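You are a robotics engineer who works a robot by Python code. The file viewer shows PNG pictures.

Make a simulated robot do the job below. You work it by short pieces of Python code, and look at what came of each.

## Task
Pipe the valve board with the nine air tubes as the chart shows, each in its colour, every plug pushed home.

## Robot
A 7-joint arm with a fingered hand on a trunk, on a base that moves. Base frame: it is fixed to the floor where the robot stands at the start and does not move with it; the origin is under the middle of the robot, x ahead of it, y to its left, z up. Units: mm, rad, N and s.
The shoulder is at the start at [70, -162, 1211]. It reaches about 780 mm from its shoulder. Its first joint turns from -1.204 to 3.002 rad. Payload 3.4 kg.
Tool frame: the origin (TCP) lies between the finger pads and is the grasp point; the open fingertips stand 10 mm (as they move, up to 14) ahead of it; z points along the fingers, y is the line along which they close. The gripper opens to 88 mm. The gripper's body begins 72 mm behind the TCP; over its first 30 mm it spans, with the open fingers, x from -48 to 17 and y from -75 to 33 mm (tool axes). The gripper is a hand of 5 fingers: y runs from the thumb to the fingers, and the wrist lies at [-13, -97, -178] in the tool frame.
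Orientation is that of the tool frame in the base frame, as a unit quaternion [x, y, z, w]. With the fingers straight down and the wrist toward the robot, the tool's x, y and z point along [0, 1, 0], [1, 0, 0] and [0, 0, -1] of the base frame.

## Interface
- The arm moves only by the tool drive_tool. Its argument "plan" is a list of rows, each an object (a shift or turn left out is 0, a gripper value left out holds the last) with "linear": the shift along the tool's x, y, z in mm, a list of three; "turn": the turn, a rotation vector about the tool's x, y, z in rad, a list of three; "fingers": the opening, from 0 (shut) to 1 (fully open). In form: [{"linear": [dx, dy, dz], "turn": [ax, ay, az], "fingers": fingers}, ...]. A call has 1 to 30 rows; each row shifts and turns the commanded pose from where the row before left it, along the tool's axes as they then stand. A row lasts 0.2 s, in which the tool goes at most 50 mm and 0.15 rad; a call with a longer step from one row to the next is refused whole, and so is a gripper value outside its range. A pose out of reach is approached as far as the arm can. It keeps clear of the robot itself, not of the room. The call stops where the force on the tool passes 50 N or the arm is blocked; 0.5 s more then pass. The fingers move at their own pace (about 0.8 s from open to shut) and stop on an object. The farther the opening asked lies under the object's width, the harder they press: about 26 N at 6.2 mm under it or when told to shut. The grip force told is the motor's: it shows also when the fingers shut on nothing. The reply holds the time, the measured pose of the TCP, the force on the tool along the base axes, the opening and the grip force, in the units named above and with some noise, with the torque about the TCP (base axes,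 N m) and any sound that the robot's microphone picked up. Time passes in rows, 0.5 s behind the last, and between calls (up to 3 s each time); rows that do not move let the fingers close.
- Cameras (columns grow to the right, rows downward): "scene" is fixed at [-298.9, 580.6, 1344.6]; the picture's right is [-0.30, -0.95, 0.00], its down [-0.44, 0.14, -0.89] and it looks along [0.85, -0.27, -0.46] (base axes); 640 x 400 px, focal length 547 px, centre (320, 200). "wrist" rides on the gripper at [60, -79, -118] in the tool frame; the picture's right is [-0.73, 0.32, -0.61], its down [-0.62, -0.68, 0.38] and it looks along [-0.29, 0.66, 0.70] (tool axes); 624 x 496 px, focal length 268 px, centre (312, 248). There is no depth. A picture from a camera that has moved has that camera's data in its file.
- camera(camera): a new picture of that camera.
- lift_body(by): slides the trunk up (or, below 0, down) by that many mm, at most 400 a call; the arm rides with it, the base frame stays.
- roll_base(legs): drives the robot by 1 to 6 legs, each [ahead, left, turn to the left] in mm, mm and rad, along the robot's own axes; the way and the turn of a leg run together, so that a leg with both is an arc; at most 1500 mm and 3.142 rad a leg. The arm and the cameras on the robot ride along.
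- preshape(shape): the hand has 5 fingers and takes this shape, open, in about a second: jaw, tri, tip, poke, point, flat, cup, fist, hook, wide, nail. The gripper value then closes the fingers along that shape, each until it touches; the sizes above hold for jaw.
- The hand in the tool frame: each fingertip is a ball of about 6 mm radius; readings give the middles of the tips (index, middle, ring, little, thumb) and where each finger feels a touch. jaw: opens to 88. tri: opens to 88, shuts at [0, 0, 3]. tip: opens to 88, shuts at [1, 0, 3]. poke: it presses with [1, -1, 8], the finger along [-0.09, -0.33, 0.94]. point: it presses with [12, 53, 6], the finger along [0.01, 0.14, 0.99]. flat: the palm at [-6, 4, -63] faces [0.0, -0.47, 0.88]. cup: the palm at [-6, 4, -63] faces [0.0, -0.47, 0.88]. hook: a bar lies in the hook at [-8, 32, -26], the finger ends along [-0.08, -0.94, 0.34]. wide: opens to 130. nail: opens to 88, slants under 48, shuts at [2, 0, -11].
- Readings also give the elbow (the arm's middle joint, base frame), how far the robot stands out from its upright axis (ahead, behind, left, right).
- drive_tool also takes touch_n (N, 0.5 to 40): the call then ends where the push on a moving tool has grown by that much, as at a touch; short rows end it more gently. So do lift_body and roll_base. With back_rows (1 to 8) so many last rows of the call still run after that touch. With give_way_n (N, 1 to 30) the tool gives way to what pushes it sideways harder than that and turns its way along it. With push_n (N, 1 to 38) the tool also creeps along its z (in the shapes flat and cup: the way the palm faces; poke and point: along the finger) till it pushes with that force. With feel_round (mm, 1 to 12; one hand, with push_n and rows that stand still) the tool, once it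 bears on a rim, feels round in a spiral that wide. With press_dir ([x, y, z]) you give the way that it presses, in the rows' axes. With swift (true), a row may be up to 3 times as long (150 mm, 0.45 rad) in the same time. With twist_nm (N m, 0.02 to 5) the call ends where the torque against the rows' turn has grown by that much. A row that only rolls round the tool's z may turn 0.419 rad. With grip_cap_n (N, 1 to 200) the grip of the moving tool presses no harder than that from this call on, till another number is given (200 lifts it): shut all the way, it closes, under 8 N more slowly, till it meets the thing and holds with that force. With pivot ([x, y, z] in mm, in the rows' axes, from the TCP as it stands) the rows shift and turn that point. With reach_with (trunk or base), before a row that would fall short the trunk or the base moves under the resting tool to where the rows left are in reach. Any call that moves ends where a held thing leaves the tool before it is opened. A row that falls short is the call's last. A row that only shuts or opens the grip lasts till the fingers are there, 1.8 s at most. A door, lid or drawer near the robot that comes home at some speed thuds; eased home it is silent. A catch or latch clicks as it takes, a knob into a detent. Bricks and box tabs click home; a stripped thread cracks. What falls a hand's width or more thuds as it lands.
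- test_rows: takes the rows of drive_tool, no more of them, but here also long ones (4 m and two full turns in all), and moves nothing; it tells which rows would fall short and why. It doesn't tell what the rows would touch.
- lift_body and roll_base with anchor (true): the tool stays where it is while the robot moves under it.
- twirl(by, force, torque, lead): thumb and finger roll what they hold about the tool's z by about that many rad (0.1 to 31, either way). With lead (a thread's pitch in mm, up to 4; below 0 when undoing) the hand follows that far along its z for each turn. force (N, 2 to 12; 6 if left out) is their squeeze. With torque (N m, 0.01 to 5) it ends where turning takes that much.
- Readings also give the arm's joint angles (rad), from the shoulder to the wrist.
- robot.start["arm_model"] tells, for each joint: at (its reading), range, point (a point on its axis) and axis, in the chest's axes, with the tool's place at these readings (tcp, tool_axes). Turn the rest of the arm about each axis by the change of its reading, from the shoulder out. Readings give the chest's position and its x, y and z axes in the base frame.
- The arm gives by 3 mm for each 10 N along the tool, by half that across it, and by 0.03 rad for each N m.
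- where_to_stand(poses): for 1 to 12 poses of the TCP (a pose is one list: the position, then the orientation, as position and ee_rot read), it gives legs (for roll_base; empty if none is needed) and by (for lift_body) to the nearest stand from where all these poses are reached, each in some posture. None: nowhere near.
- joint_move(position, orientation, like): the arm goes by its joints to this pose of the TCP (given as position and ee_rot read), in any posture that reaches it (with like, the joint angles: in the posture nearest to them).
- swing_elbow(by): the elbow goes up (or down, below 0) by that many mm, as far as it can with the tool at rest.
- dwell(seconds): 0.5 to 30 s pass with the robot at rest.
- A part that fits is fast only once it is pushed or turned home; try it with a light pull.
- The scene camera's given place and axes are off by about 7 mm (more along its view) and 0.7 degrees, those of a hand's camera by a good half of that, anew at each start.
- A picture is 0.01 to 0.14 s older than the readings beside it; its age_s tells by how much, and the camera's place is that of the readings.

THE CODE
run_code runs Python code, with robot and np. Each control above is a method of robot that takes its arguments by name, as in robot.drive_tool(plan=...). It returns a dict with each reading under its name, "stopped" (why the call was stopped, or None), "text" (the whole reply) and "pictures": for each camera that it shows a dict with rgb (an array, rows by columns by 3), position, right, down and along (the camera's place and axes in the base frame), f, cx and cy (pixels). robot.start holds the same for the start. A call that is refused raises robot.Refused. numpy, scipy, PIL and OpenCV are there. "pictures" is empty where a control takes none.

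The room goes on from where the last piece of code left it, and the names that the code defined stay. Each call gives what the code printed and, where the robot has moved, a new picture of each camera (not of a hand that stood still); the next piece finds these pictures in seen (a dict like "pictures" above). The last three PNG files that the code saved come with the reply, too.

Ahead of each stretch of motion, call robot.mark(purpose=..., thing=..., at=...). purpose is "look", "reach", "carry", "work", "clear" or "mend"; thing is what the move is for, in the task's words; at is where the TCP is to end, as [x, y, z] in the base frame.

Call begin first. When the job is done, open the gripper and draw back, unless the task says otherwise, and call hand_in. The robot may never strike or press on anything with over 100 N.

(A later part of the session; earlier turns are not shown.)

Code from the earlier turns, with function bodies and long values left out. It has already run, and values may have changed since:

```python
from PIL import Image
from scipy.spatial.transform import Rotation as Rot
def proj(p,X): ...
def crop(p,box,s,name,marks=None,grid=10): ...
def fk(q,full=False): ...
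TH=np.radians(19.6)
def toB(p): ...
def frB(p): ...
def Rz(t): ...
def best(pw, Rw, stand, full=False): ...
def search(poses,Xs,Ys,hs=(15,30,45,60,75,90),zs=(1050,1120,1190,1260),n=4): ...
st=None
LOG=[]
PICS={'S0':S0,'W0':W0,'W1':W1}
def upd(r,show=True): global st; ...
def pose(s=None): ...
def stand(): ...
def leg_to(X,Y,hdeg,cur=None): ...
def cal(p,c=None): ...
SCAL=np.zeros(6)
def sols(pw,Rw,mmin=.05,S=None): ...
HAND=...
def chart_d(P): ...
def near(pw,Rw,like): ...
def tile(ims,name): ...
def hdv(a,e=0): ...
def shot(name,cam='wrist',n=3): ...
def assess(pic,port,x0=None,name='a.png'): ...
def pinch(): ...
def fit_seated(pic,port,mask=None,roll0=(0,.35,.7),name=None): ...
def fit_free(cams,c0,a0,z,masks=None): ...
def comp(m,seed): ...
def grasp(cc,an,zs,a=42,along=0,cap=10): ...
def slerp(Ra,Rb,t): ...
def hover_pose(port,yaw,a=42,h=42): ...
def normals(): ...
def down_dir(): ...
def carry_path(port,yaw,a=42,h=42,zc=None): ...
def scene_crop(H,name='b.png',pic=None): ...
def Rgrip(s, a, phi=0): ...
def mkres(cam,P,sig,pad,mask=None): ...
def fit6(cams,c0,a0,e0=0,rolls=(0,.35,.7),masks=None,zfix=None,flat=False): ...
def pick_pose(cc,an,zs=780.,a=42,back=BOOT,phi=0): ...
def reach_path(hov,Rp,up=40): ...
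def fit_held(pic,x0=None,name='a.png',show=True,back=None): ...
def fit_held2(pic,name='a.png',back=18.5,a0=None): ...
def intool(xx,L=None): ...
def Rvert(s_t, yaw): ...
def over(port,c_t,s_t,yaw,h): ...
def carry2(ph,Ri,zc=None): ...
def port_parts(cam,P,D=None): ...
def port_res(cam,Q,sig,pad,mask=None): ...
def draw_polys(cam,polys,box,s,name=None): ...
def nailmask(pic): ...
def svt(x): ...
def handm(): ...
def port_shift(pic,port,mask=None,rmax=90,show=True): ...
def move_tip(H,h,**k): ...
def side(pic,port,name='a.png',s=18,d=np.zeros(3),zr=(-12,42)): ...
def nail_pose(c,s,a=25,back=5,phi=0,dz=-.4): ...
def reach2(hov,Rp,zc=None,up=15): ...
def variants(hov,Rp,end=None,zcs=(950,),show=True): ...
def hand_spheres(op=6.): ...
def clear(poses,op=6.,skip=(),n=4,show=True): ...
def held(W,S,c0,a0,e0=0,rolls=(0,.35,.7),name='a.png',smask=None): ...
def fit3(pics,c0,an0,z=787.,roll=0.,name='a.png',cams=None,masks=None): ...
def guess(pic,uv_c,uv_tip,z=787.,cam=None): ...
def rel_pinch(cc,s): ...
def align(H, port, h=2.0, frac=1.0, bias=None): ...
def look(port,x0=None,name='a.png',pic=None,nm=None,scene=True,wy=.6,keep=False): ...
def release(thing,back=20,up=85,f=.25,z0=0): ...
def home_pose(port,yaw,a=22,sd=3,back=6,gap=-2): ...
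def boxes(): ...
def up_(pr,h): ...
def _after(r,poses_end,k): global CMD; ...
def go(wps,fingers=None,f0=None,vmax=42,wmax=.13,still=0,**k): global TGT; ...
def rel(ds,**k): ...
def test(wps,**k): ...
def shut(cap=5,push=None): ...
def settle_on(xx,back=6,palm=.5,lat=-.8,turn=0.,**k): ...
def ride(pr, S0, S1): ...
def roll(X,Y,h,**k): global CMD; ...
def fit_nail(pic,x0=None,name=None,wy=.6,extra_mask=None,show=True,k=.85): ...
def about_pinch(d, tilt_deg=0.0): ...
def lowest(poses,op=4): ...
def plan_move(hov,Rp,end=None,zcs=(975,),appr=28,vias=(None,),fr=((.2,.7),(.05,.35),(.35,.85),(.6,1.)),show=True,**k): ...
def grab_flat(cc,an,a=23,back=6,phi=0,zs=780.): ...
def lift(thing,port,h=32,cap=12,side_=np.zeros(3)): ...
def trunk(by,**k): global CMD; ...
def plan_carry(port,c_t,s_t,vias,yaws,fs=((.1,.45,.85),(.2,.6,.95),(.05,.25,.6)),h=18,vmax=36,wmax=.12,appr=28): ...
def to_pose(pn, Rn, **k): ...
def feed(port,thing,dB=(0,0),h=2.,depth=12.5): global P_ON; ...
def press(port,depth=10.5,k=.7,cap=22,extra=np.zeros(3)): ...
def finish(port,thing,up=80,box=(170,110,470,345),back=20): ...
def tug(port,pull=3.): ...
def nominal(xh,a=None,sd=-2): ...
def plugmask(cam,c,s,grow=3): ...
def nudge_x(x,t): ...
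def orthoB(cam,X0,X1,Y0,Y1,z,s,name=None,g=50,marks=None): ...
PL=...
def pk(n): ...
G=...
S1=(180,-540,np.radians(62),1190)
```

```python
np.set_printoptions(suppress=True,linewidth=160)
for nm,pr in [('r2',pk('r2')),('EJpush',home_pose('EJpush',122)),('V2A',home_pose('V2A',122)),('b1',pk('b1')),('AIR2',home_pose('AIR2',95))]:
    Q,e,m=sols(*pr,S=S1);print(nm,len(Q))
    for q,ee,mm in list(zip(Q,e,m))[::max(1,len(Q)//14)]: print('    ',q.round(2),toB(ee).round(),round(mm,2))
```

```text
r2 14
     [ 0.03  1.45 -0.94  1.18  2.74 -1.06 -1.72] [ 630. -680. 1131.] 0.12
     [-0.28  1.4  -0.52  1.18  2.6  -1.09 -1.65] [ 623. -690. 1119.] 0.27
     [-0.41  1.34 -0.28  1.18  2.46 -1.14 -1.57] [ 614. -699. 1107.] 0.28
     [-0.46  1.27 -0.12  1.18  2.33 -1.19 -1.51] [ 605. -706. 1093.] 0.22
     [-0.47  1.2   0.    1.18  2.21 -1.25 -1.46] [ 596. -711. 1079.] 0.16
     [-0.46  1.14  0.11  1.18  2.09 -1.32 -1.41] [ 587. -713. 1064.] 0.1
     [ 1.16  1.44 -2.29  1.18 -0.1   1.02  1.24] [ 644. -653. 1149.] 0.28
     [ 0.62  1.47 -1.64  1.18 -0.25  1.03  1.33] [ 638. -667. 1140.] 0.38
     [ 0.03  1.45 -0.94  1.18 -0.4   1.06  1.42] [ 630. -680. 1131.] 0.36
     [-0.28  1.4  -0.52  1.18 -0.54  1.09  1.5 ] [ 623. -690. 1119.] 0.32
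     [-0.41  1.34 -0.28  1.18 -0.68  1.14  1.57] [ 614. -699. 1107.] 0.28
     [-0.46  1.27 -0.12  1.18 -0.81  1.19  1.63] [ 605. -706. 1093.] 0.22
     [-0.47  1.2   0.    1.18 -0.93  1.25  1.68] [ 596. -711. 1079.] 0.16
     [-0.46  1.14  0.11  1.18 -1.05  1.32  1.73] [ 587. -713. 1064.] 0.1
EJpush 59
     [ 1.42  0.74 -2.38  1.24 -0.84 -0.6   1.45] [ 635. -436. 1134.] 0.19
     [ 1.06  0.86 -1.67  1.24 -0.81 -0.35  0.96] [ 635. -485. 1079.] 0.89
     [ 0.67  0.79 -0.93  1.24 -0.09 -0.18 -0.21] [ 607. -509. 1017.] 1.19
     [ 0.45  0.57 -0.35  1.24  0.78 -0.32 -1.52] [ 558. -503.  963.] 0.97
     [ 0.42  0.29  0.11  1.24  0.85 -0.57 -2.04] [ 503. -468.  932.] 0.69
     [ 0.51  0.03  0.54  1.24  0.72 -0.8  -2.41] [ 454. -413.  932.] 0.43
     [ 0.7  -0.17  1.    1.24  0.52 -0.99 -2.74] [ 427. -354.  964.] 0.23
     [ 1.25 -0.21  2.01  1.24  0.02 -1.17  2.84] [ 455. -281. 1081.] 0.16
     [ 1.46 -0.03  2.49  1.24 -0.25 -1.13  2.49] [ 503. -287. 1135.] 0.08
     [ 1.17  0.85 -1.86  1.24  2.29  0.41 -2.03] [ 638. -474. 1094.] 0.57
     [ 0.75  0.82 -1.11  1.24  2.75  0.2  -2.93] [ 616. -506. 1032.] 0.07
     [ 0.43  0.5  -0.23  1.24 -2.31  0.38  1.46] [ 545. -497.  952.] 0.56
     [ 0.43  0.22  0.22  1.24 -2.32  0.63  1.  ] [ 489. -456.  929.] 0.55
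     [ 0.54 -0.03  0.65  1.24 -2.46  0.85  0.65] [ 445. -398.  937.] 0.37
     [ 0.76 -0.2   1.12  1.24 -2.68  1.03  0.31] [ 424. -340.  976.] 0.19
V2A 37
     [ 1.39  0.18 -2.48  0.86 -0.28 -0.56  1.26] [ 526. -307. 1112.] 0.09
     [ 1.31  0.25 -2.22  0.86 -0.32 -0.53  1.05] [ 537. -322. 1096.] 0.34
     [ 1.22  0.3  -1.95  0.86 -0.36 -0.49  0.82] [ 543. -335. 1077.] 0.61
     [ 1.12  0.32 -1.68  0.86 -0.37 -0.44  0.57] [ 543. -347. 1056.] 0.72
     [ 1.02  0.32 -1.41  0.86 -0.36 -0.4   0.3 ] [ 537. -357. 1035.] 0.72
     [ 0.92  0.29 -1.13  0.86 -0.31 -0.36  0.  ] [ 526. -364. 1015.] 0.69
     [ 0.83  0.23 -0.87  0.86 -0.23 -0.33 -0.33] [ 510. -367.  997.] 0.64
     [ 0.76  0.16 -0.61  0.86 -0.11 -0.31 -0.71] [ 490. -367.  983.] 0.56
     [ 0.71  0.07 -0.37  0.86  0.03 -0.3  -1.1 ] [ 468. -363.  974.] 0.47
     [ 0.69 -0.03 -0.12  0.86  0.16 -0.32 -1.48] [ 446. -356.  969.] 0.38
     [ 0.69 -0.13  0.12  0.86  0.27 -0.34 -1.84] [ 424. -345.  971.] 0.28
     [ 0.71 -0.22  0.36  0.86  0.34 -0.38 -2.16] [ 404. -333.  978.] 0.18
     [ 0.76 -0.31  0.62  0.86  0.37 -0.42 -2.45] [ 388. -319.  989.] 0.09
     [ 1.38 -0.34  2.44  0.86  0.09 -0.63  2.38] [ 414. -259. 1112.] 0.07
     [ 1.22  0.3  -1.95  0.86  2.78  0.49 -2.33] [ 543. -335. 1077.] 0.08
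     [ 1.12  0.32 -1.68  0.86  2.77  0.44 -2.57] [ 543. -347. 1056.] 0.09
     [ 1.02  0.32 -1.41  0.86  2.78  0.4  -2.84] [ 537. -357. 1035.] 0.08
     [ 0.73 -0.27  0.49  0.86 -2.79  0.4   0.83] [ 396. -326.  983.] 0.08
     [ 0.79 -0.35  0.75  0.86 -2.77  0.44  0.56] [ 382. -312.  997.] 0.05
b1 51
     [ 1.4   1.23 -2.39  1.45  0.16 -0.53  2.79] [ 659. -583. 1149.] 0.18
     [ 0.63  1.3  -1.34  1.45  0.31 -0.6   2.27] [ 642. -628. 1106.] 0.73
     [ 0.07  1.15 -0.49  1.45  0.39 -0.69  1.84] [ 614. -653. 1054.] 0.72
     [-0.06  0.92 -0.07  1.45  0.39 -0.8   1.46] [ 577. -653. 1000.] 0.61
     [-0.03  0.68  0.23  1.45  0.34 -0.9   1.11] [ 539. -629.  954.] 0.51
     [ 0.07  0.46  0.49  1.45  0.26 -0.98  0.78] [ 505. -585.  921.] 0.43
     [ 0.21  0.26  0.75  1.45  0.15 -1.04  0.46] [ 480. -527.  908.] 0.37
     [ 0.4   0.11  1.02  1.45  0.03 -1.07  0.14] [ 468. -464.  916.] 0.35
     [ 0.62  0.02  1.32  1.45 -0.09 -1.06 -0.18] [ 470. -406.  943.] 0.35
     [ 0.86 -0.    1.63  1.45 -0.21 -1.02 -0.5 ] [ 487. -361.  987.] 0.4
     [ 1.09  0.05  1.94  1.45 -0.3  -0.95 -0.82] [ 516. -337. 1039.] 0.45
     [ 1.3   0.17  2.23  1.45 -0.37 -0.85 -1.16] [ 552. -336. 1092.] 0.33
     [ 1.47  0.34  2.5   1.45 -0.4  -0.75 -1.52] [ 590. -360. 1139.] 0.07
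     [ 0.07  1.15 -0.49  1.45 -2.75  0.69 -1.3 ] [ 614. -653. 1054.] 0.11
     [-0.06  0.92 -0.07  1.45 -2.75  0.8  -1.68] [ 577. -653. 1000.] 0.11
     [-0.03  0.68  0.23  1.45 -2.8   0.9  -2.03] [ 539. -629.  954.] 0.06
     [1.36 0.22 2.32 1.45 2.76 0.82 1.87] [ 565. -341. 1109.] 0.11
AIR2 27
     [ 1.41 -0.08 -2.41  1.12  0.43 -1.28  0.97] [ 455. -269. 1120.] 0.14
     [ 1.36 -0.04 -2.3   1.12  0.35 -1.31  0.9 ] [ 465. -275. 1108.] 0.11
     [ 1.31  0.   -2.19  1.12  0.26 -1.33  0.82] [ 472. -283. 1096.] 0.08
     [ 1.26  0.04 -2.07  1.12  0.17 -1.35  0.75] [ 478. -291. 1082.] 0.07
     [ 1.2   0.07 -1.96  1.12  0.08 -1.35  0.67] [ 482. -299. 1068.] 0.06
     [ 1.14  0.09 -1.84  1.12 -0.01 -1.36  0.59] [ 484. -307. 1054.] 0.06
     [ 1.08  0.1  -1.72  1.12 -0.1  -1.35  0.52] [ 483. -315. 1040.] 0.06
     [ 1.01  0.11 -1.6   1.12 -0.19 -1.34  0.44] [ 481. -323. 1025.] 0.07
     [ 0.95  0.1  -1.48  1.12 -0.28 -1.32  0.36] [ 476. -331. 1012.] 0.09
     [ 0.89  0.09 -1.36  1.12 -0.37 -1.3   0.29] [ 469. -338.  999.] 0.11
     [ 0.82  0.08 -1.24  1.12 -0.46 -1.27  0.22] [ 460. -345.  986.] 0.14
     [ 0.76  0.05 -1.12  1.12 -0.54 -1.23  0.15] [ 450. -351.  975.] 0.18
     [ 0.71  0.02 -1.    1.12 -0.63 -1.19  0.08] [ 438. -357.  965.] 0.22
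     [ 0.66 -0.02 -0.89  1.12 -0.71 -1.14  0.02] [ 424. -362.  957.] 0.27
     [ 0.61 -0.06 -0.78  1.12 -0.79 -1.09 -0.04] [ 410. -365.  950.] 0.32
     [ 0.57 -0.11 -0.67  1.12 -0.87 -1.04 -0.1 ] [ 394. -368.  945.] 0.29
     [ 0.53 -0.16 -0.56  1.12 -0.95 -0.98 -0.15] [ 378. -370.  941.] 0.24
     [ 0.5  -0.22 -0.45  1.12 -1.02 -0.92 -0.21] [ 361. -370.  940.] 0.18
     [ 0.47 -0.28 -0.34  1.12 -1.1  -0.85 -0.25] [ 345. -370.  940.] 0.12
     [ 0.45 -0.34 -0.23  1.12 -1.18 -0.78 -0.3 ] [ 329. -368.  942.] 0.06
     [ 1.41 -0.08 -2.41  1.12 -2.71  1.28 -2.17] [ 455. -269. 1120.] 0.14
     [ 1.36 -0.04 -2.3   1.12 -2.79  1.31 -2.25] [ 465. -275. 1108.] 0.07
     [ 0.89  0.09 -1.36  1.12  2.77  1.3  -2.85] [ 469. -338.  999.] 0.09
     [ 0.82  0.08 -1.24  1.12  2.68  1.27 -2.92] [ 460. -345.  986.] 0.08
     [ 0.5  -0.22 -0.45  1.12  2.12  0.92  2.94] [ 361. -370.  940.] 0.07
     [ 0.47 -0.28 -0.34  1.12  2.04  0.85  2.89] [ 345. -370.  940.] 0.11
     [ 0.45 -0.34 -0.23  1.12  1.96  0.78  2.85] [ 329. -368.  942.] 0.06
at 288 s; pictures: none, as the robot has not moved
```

```python
S0_=stand();S1=(172,-535,np.radians(62),S0_[3])
def arc_stands(S0,S1,n=10):
    th=S1[2]-S0[2];lg=leg_to(S1[0],S1[1],np.degrees(S1[2]));out=[]
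    for t in np.linspace(0,1,n):
        a=th*t;V=np.eye(2)*t if abs(th)<1e-4 else np.array([[np.sin(a),-(1-np.cos(a))],[1-np.cos(a),np.sin(a)]])/th
        d=Rz(S0[2])[:2,:2]@V@np.array(lg[:2]);out.append((S0[0]+d[0],S0[1]+d[1],S0[2]+a))
    return out
A=arc_stands(S0_,S1);P=[ride(pose(),S0_,a) for a in A]
for a,p_ in zip(A,P): print(np.round(a,2),toB(p_[0]).round())
clear(P,op=6);print(lowest(P))
def simjS(q1,S,qa=None,n=11):
    qa=np.array(st['joint angles']) if qa is None else qa;c=frB([S[0],S[1],S[3]]);Rc=Rz(TH+S[2])
    for t in np.linspace(0,1,n):
        p,R,ps,_=fk(qa+(q1-qa)*t,True);pw=c+Rc@p;Rw=Rc@R;H=pw+HAND@Rw.T;e=c+Rc@ps[3]
        print(round(t,2),toB(pw).round(),'low',H[:,2].min().round(),'chart',chart_d(H).min().round(),'elbow',toB(e).round(),'wrist',toB(c+Rc@ps[5]).round(),'tilt',np.degrees(np.arccos(-Rw[2,2])).round())
g,Rp=pk('r2');hov=g+[0,0,70]
Q,e,m=sols(hov,Rp,S=S1)
for q,mm in zip(Q,m): print(q.round(2),round(mm,2))
```

```text
[144.52 146.51   0.34] [744. -33. 951.]
[122.52  72.19   0.43] [734. -58. 951.]
[106.68  -3.69   0.51] [727. -83. 951.]
[ 97.12 -80.61   0.59] [ 722. -109.  951.]
[  93.88 -158.05    0.67] [ 719. -135.  951.]
[  97.01 -235.5     0.75] [ 718. -161.  951.]
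[ 106.46 -312.43    0.84] [ 719. -188.  951.]
[ 122.19 -388.33    0.92] [ 723. -214.  951.]
[ 144.09 -462.69    1.  ] [ 728. -239.  951.]
[ 172.   -535.      1.08] [ 736. -265.  951.]
  clearance [(62.2, 'V3Aboot', 'cam', 0), (66.9, 'RAMpullboot', 'itip', 0), (70.8, 'V3A', 'cam', 0), (83.5, 'RAMpull', 'itip', 0)]
[ 914.  914.  914.  946.  946.  946.  946.  946.  946. 9999.]
[-1.    1.38  0.4   1.32  2.43 -1.2  -1.47] 0.15
[-0.87  1.31  0.39  1.32  2.31 -1.26 -1.4 ] 0.15
[-0.78  1.24  0.4   1.32  2.2  -1.33 -1.35] 0.09
[-1.    1.38  0.4   1.32 -0.71  1.2   1.67] 0.15
[-0.87  1.31  0.39  1.32 -0.83  1.26  1.74] 0.15
[-0.78  1.24  0.4   1.32 -0.95  1.33  1.8 ] 0.09
[-1.06  1.95 -0.42  1.32 -2.72 -1.1  -2.2 ] 0.09
[ 1.46  1.64 -2.28  1.32  2.69 -1.11 -1.63] 0.17
[-1.06  1.95 -0.42  1.32  0.42  1.1   0.94] 0.09
[-0.98  1.88 -0.4   1.32  0.28  1.07  1.04] 0.17
[-0.87  1.81 -0.39  1.32  0.13  1.05  1.13] 0.28
[-0.73  1.74 -0.42  1.32 -0.02  1.05  1.23] 0.37
[-0.49  1.68 -0.55  1.32 -0.17  1.05  1.33] 0.36
[ 0.19  1.63 -1.12  1.32 -0.31  1.07  1.43] 0.34
[ 1.46  1.64 -2.28  1.32 -0.45  1.11  1.52] 0.28
at 288 s; pictures: none, as the robot has not moved
```

```python
for q1 in ([0.19,1.63,-1.12,1.32,-0.31,1.07,1.43],[-0.49,1.68,-0.55,1.32,-0.17,1.05,1.33],[-0.87,1.31,0.39,1.32,-0.83,1.26,1.74]):
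    print(q1);simjS(np.array(q1),S1)
```

```text
[0.19, 1.63, -1.12, 1.32, -0.31, 1.07, 1.43]
0.0 [ 733. -265.  952.] low 937.0 chart 237.0 elbow [ 577. -625. 1010.] wrist [ 770. -449. 1029.] tilt 69.0
0.1 [ 776. -275.  906.] low 903.0 chart 216.0 elbow [ 588. -629. 1026.] wrist [ 769. -439. 1027.] tilt 54.0
0.2 [ 818. -294.  884.] low 877.0 chart 194.0 elbow [ 598. -634. 1043.] wrist [ 767. -434. 1021.] tilt 48.0
0.3 [ 854. -311.  880.] low 874.0 chart 194.0 elbow [ 607. -638. 1061.] wrist [ 767. -435. 1015.] tilt 50.0
0.4 [ 876. -319.  890.] low 888.0 chart 198.0 elbow [ 614. -644. 1079.] wrist [ 767. -443. 1007.] tilt 53.0
0.5 [ 880. -319.  900.] low 894.0 chart 199.0 elbow [ 620. -649. 1097.] wrist [ 769. -456. 1000.] tilt 55.0
0.6 [ 863. -320.  902.] low 889.0 chart 203.0 elbow [ 624. -655. 1116.] wrist [ 772. -475.  995.] tilt 53.0
0.7 [ 826. -332.  891.] low 873.0 chart 225.0 elbow [ 627. -662. 1136.] wrist [ 776. -500.  992.] tilt 45.0
0.8 [ 778. -370.  868.] low 850.0 chart 273.0 elbow [ 628. -668. 1156.] wrist [ 780. -530.  992.] tilt 31.0
0.9 [ 727. -439.  848.] low 835.0 chart 348.0 elbow [ 628. -675. 1177.] wrist [ 784. -565.  997.] tilt 14.0
1.0 [ 681. -536.  847.] low 845.0 chart 439.0 elbow [ 625. -682. 1197.] wrist [ 787. -603. 1006.] tilt 23.0
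[-0.49, 1.68, -0.55, 1.32, -0.17, 1.05, 1.33]
0.0 [ 733. -265.  952.] low 937.0 chart 237.0 elbow [ 577. -625. 1010.] wrist [ 770. -449. 1029.] tilt 69.0
0.1 [ 781. -295.  899.] low 895.0 chart 226.0 elbow [ 584. -641. 1026.] wrist [ 771. -456. 1022.] tilt 53.0
0.2 [ 825. -332.  871.] low 863.0 chart 226.0 elbow [ 591. -654. 1044.] wrist [ 771. -466. 1013.] tilt 47.0
0.3 [ 862. -365.  863.] low 855.0 chart 246.0 elbow [ 597. -665. 1063.] wrist [ 771. -478. 1005.] tilt 48.0
0.4 [ 887. -384.  870.] low 865.0 chart 263.0 elbow [ 603. -674. 1083.] wrist [ 772. -492.  998.] tilt 51.0
0.5 [ 894. -389.  880.] low 877.0 chart 268.0 elbow [ 609. -680. 1104.] wrist [ 773. -508.  993.] tilt 53.0
0.6 [ 879. -387.  884.] low 874.0 chart 266.0 elbow [ 614. -683. 1125.] wrist [ 775. -525.  989.] tilt 50.0
0.7 [ 842. -389.  875.] low 861.0 chart 272.0 elbow [ 619. -683. 1146.] wrist [ 777. -544.  988.] tilt 43.0
0.8 [ 790. -410.  858.] low 843.0 chart 303.0 elbow [ 624. -680. 1167.] wrist [ 779. -563.  990.] tilt 29.0
0.9 [ 732. -460.  843.] low 831.0 chart 363.0 elbow [ 628. -675. 1188.] wrist [ 783. -583.  996.] tilt 13.0
1.0 [ 680. -536.  846.] low 844.0 chart 438.0 elbow [ 632. -666. 1207.] wrist [ 787. -602. 1005.] tilt 23.0
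[-0.87, 1.31, 0.39, 1.32, -0.83, 1.26, 1.74]
0.0 [ 733. -265.  952.] low 937.0 chart 237.0 elbow [ 577. -625. 1010.] wrist [ 770. -449. 1029.] tilt 69.0
0.1 [ 799. -310.  900.] low 897.0 chart 227.0 elbow [ 576. -645. 1018.] wrist [ 773. -471. 1020.] tilt 54.0
0.2 [ 858. -362.  881.] low 876.0 chart 246.0 elbow [ 576. -663. 1028.] wrist [ 775. -493. 1012.] tilt 50.0
0.3 [ 903. -405.  890.] low 888.0 chart 284.0 elbow [ 576. -679. 1040.] wrist [ 777. -513. 1007.] tilt 54.0
0.4 [ 929. -427.  917.] low 910.0 chart 306.0 elbow [ 577. -692. 1053.] wrist [ 778. -532. 1004.] tilt 60.0
0.5 [ 930. -426.  944.] low 916.0 chart 306.0 elbow [ 578. -703. 1067.] wrist [ 780. -549. 1003.] tilt 64.0
0.6 [ 905. -409.  957.] low 920.0 chart 293.0 elbow [ 580. -712. 1082.] wrist [ 782. -563. 1003.] tilt 64.0
0.7 [ 855. -396.  944.] low 919.0 chart 289.0 elbow [ 583. -718. 1096.] wrist [ 783. -576. 1004.] tilt 56.0
0.8 [ 792. -407.  910.] low 886.0 chart 313.0 elbow [ 586. -722. 1111.] wrist [ 785. -586. 1005.] tilt 40.0
0.9 [ 729. -454.  871.] low 853.0 chart 366.0 elbow [ 590. -723. 1124.] wrist [ 786. -594. 1006.] tilt 20.0
1.0 [ 681. -532.  848.] low 847.0 chart 436.0 elbow [ 595. -721. 1137.] wrist [ 788. -600. 1007.] tilt 23.0
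at 288 s; pictures: none, as the robot has not moved
```

```python
g,Rp=pk('r2')
robot.mark(purpose='reach',thing='red air tube, plug for EJECT push',at=g.tolist())
r=roll(172,-535,62);print(r['stopped'],st.get('heard'))
S=shot('SA','scene',8);W=shot('WA')
orthoB(cal(S,SCAL),420,1060,-640,-80,787,1.8,'a.png',marks=[v[:2] for v in PL.values()])
```

```text
t 291.5 stop None p [795.1  -7.8 951.3] F [0.0, 0.1, -0.2] open 22.6 grip 0.1 q [ 0.07  0.87  0.23  1.43  1.99 -1.17 -2.64] marg 0.25
  stand [ 180.5  -544.82    1.09 1203.8 ] tcp [ 746. -274.  951.]
None None
at 291 s; pictures: scene, wrist, a.png
```

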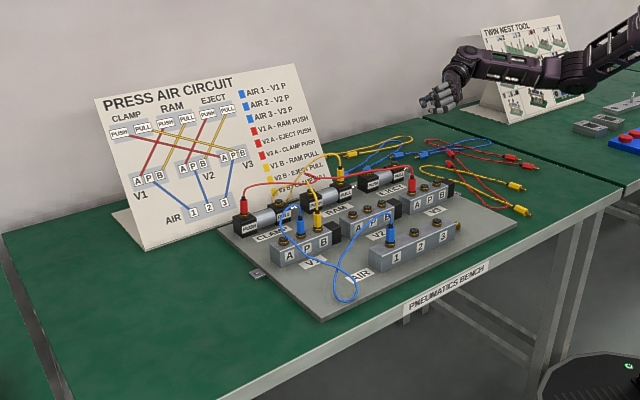

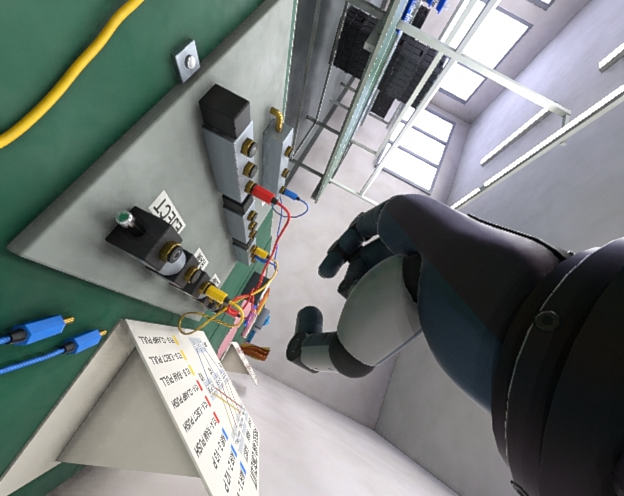

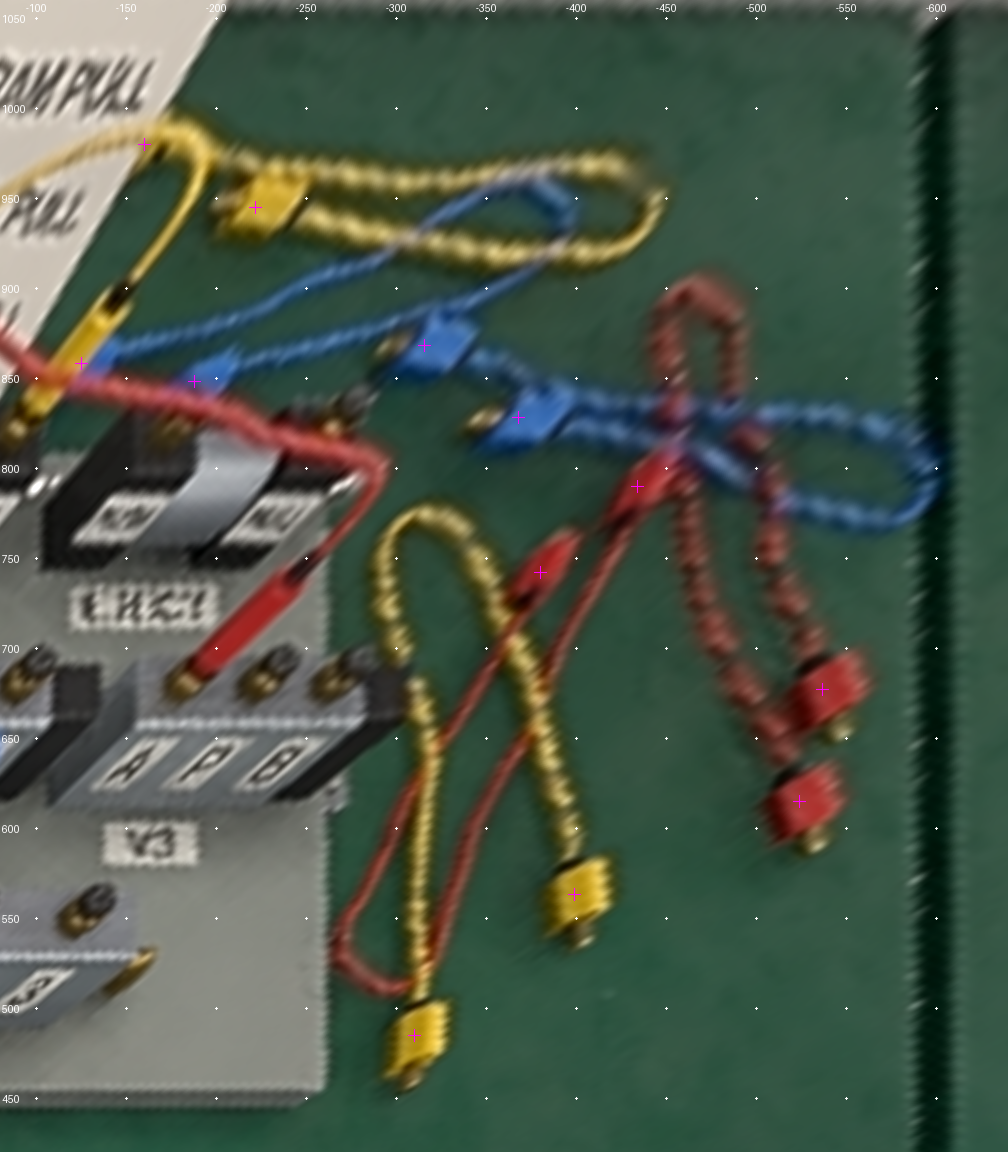

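```python
g,Rp=pk('r2');hov=g+[0,0,42]
q1=near(hov,Rp,np.array([0.19,1.63,-1.12,1.32,-0.31,1.07,1.43]));print(q1.round(2))
simjS(q1,stand())
```

```text
[-0.81  1.5  -0.04  1.32 -0.46  1.03  1.51]
0.0 [ 739. -270.  954.] low 939.0 chart 239.0 elbow [ 586. -632. 1012.] wrist [ 777. -454. 1031.] tilt 69.0
0.1 [ 793. -310.  897.] low 893.0 chart 232.0 elbow [ 588. -652. 1024.] wrist [ 778. -471. 1020.] tilt 53.0
0.2 [ 842. -358.  868.] low 861.0 chart 246.0 elbow [ 591. -669. 1038.] wrist [ 779. -489. 1010.] tilt 47.0
0.3 [ 881. -398.  864.] low 856.0 chart 278.0 elbow [ 594. -684. 1054.] wrist [ 780. -506. 1002.] tilt 49.0
0.4 [ 907. -421.  874.] low 872.0 chart 299.0 elbow [ 598. -695. 1071.] wrist [ 780. -522.  996.] tilt 52.0
0.5 [ 913. -424.  888.] low 882.0 chart 302.0 elbow [ 602. -703. 1088.] wrist [ 780. -538.  991.] tilt 54.0
0.6 [ 896. -414.  893.] low 880.0 chart 293.0 elbow [ 606. -708. 1106.] wrist [ 781. -552.  987.] tilt 53.0
0.7 [ 855. -407.  882.] low 865.0 chart 289.0 elbow [ 611. -710. 1123.] wrist [ 781. -566.  984.] tilt 45.0
0.8 [ 796. -418.  858.] low 840.0 chart 310.0 elbow [ 617. -709. 1140.] wrist [ 781. -579.  982.] tilt 31.0
0.9 [ 731. -461.  832.] low 818.0 chart 362.0 elbow [ 623. -704. 1155.] wrist [ 782. -590.  980.] tilt 14.0
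1.0 [ 676. -533.  820.] low 818.0 chart 434.0 elbow [ 629. -697. 1168.] wrist [ 782. -599.  979.] tilt 23.0
at 291 s; pictures: none, as the robot has not moved
```

```python
r=upd(robot.joint_move(position=hov.tolist(),orientation=Rot.from_matrix(Rp).as_quat().tolist(),like=[0.3,1.55,-1.25,1.32,-0.3,1.05,1.42]));CMD=(hov,Rp)
print(r['stopped'],st.get('heard'),(pose()[0]-hov).round(1),toB(np.array(st['elbow'])).round())
W=shot('W%d'%len(LOG));S=shot('S%d'%len(LOG),'scene',6)
c0=frB(np.array([677,-537,787.]));an0=np.radians(198)+TH
cc,an=fit3([W],c0,an0);print(toB(cc).round(1),np.degrees(an-TH))
xx=held(W,S,cc,an,0,rolls=(0,.5),name='b.png')
```

```text
t 295.9 stop None p [ 820.6 -276.8  817.4] F [-0.5, 0.1, 0.4] open 22.6 grip 0.1 q [ 0.29  1.57 -1.25  1.34 -0.31  0.99  1.41] marg 0.42
None None [ 0.6 -0.8 -0.4] [ 640. -686. 1180.]
lying [ 812.1 -280.5] heading 219.4 cost 14.0
[ 671.  -536.6  787. ] 199.7761272542135
  costs [(np.float64(15.1), np.float64(-1.0)), (np.float64(16.5), np.float64(-1.0))]
c [ 812.6 -280.8  788.3] ang [218.7  -1.6  -0.7] pinch: along -12.2 lat -2.1 toward palm 39.8 | a 24.6 side -1.3
at 296 s; pictures: scene, wrist, a.png, b.png
```

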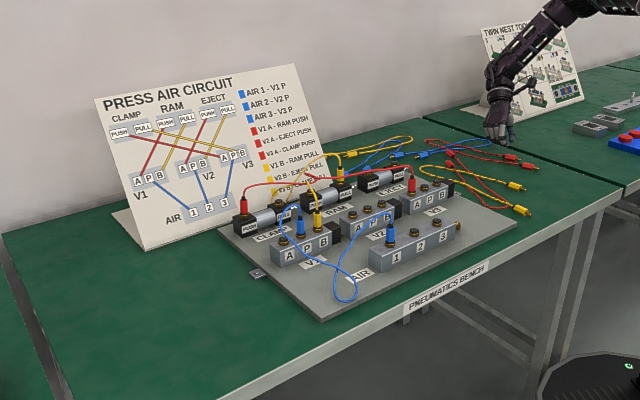

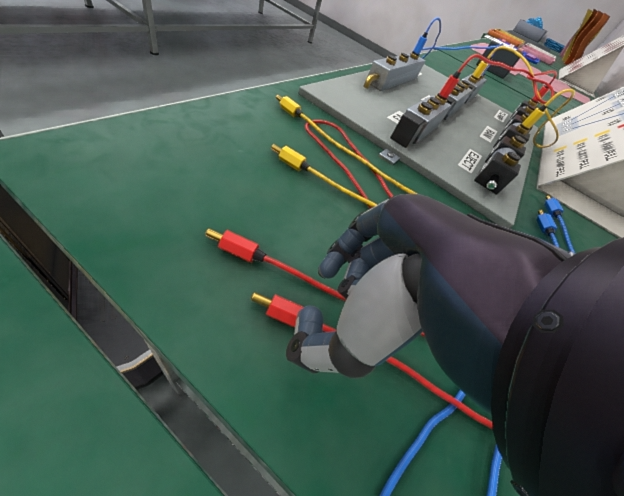

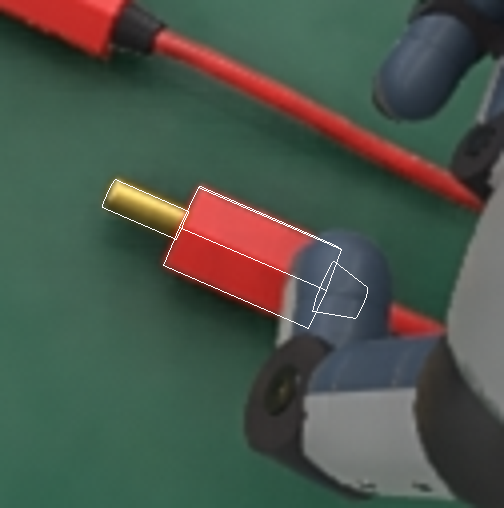

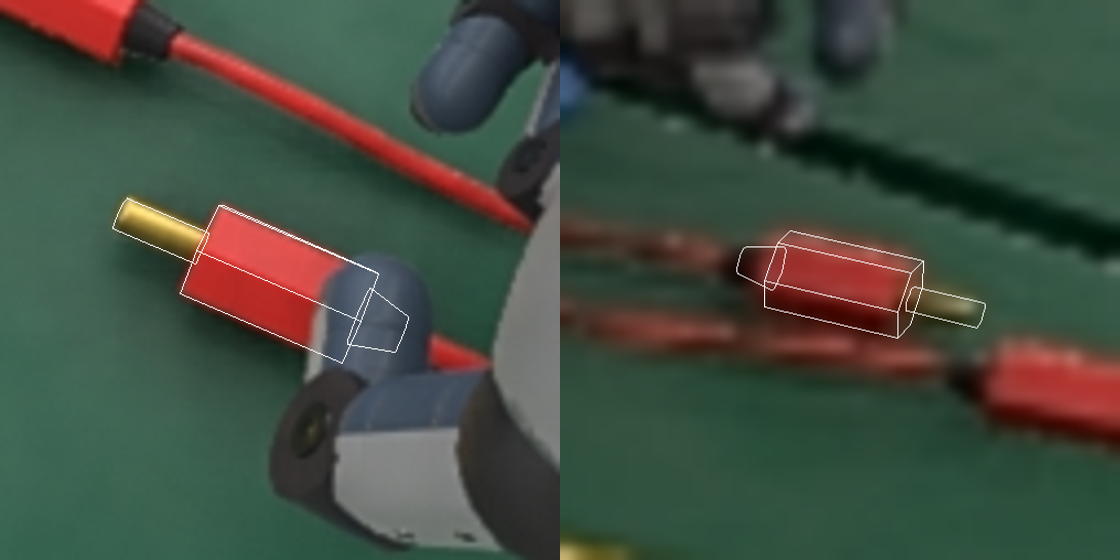

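```python
c1,an1=fit3([W],frB(np.array([611,-524,787.])),np.radians(197)+TH,name=None);print(toB(c1).round(1),np.degrees(an1-TH))
g,Rp=nail_pose(cc,hdv(an),23,6)
Hs,Hr,Hn=hand_spheres(4.);Xb=(g+Hs@Rp.T)@Rz(TH);k=Xb[:,2]-Hr<790
for x,r_,n in zip(Xb[k],Hr[k],np.array(Hn)[k]): print(n,x.round(),r_,'bottom',round(x[2]-r_,1))
orthoB(cal(W),560,800,-620,-420,783,4,'a.png',g=20,marks=Xb[k][:,:2])
```

```text
lying [ 750.1 -288.2] heading 217.8 cost 13.1
[ 610.  -523.1  787. ] 198.16329426792691
itip [ 672. -522.  787.] 6.3 bottom 780.4
iDIP [ 667. -507.  788.] 7.3 bottom 780.3
ttip [ 683. -551.  786.] 6.5 bottom 780.0
tIP [ 691. -566.  792.] 8.3 bottom 783.5
mPIP [ 682. -508.  796.] 8.0 bottom 787.9
rPIP [ 698. -505.  796.] 8.0 bottom 787.7
at 296 s; pictures: a.png
```

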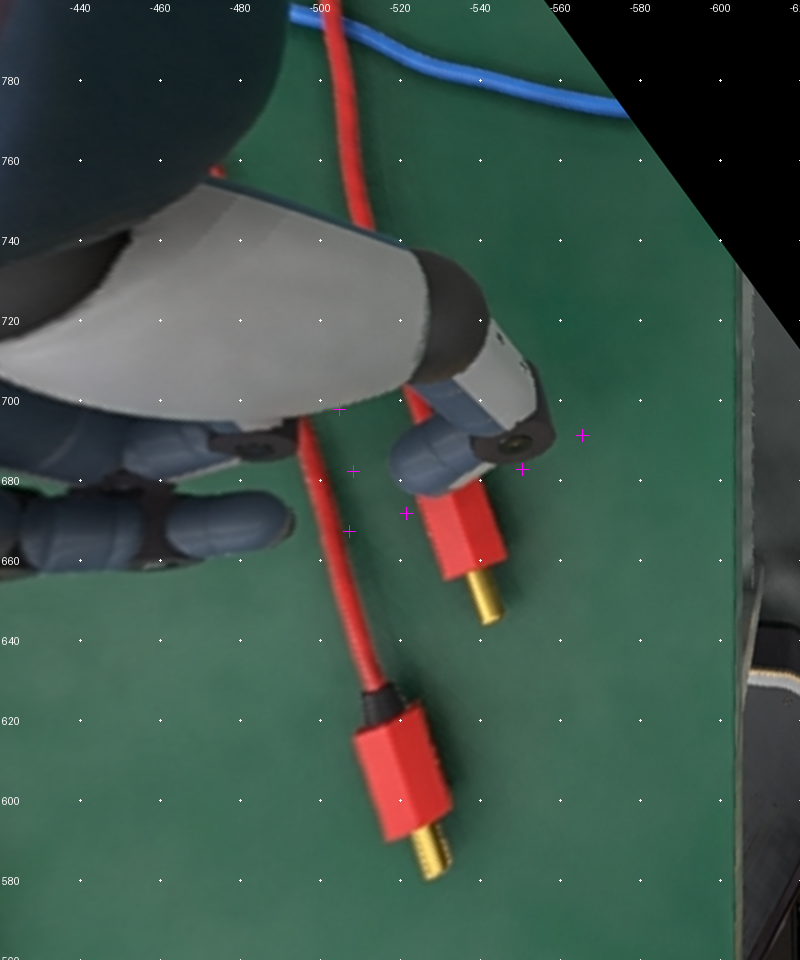

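```python
crop(W,(420,370,530,470),9,'a.png')
ims=[]
for k in('W0','W1'):
    uv=proj(cal(PICS[k]),frB(np.array([815,-480,783.])));u,v=uv.astype(int)
    ims.append(Image.fromarray(PICS[k]['rgb']).crop((u-22,v-26,u+22,v+26)).resize((44*14,52*14),Image.NEAREST))
tile(ims,'b.png')
uv=proj(cal(PICS['SA'],SCAL),frB(np.array([815,-480,783.])));u,v=uv.astype(int)
Image.fromarray(PICS['SA']['rgb']).crop((u-32,v-14,u+32,v+14)).resize((64*20,28*20),Image.NEAREST).save('c.png')
```

```text
at 296 s; pictures: a.png, b.png, c.png
```

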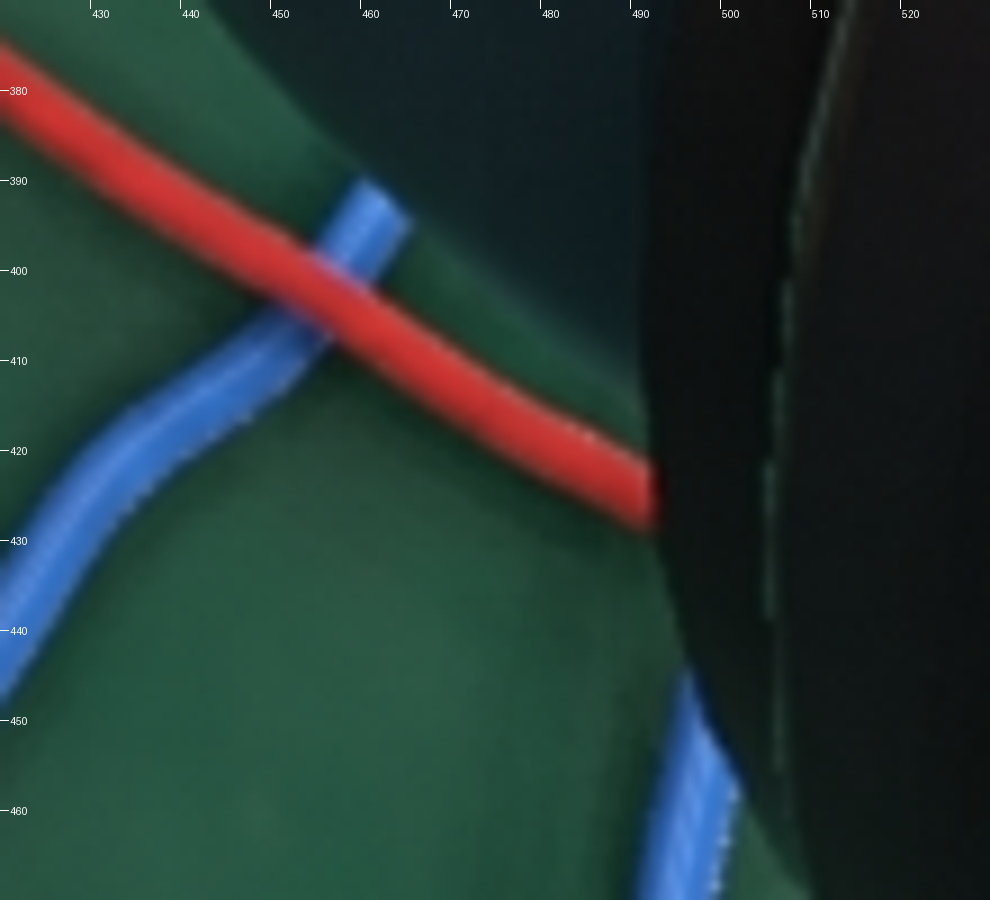

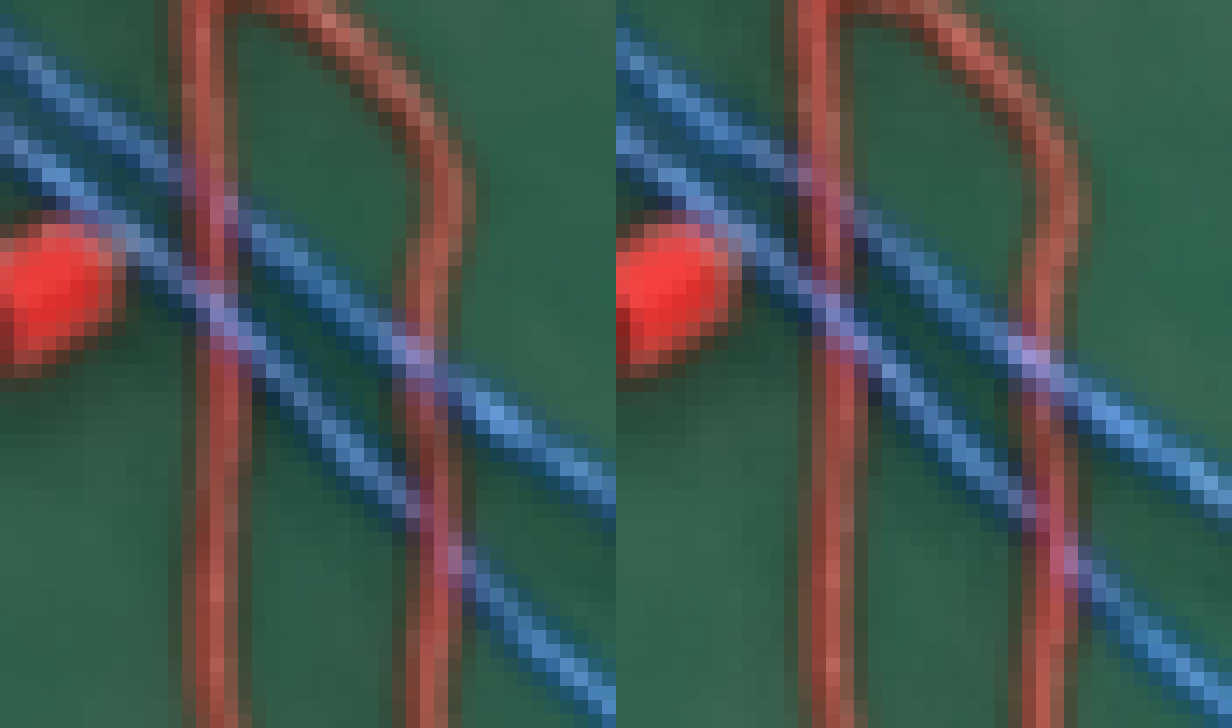

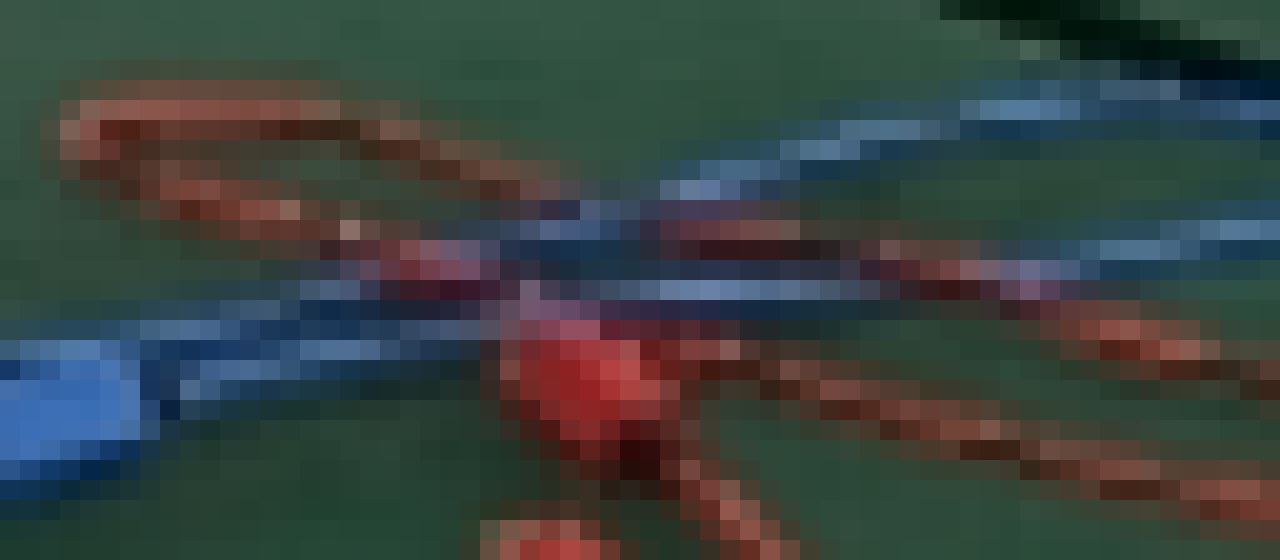

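```python
def cr(k,P,du,dv,s,c=None):
    uv=proj(cal(PICS[k],c),frB(np.array(P,float)));u,v=uv.astype(int)
    return Image.fromarray(PICS[k]['rgb']).crop((u-du,v-dv,u+du,v+dv)).resize((2*du*s,2*dv*s),Image.NEAREST)
tile([cr('W0',[935,-350,783],26,22,12),cr('W1',[935,-350,783],26,22,12)],'a.png')
cr('SA',[935,-350,783],32,14,20,SCAL).save('b.png')
cr('W1',[630,-350,783],60,60,9).save('c.png')
```

```text
at 296 s; pictures: a.png, b.png, c.png
```

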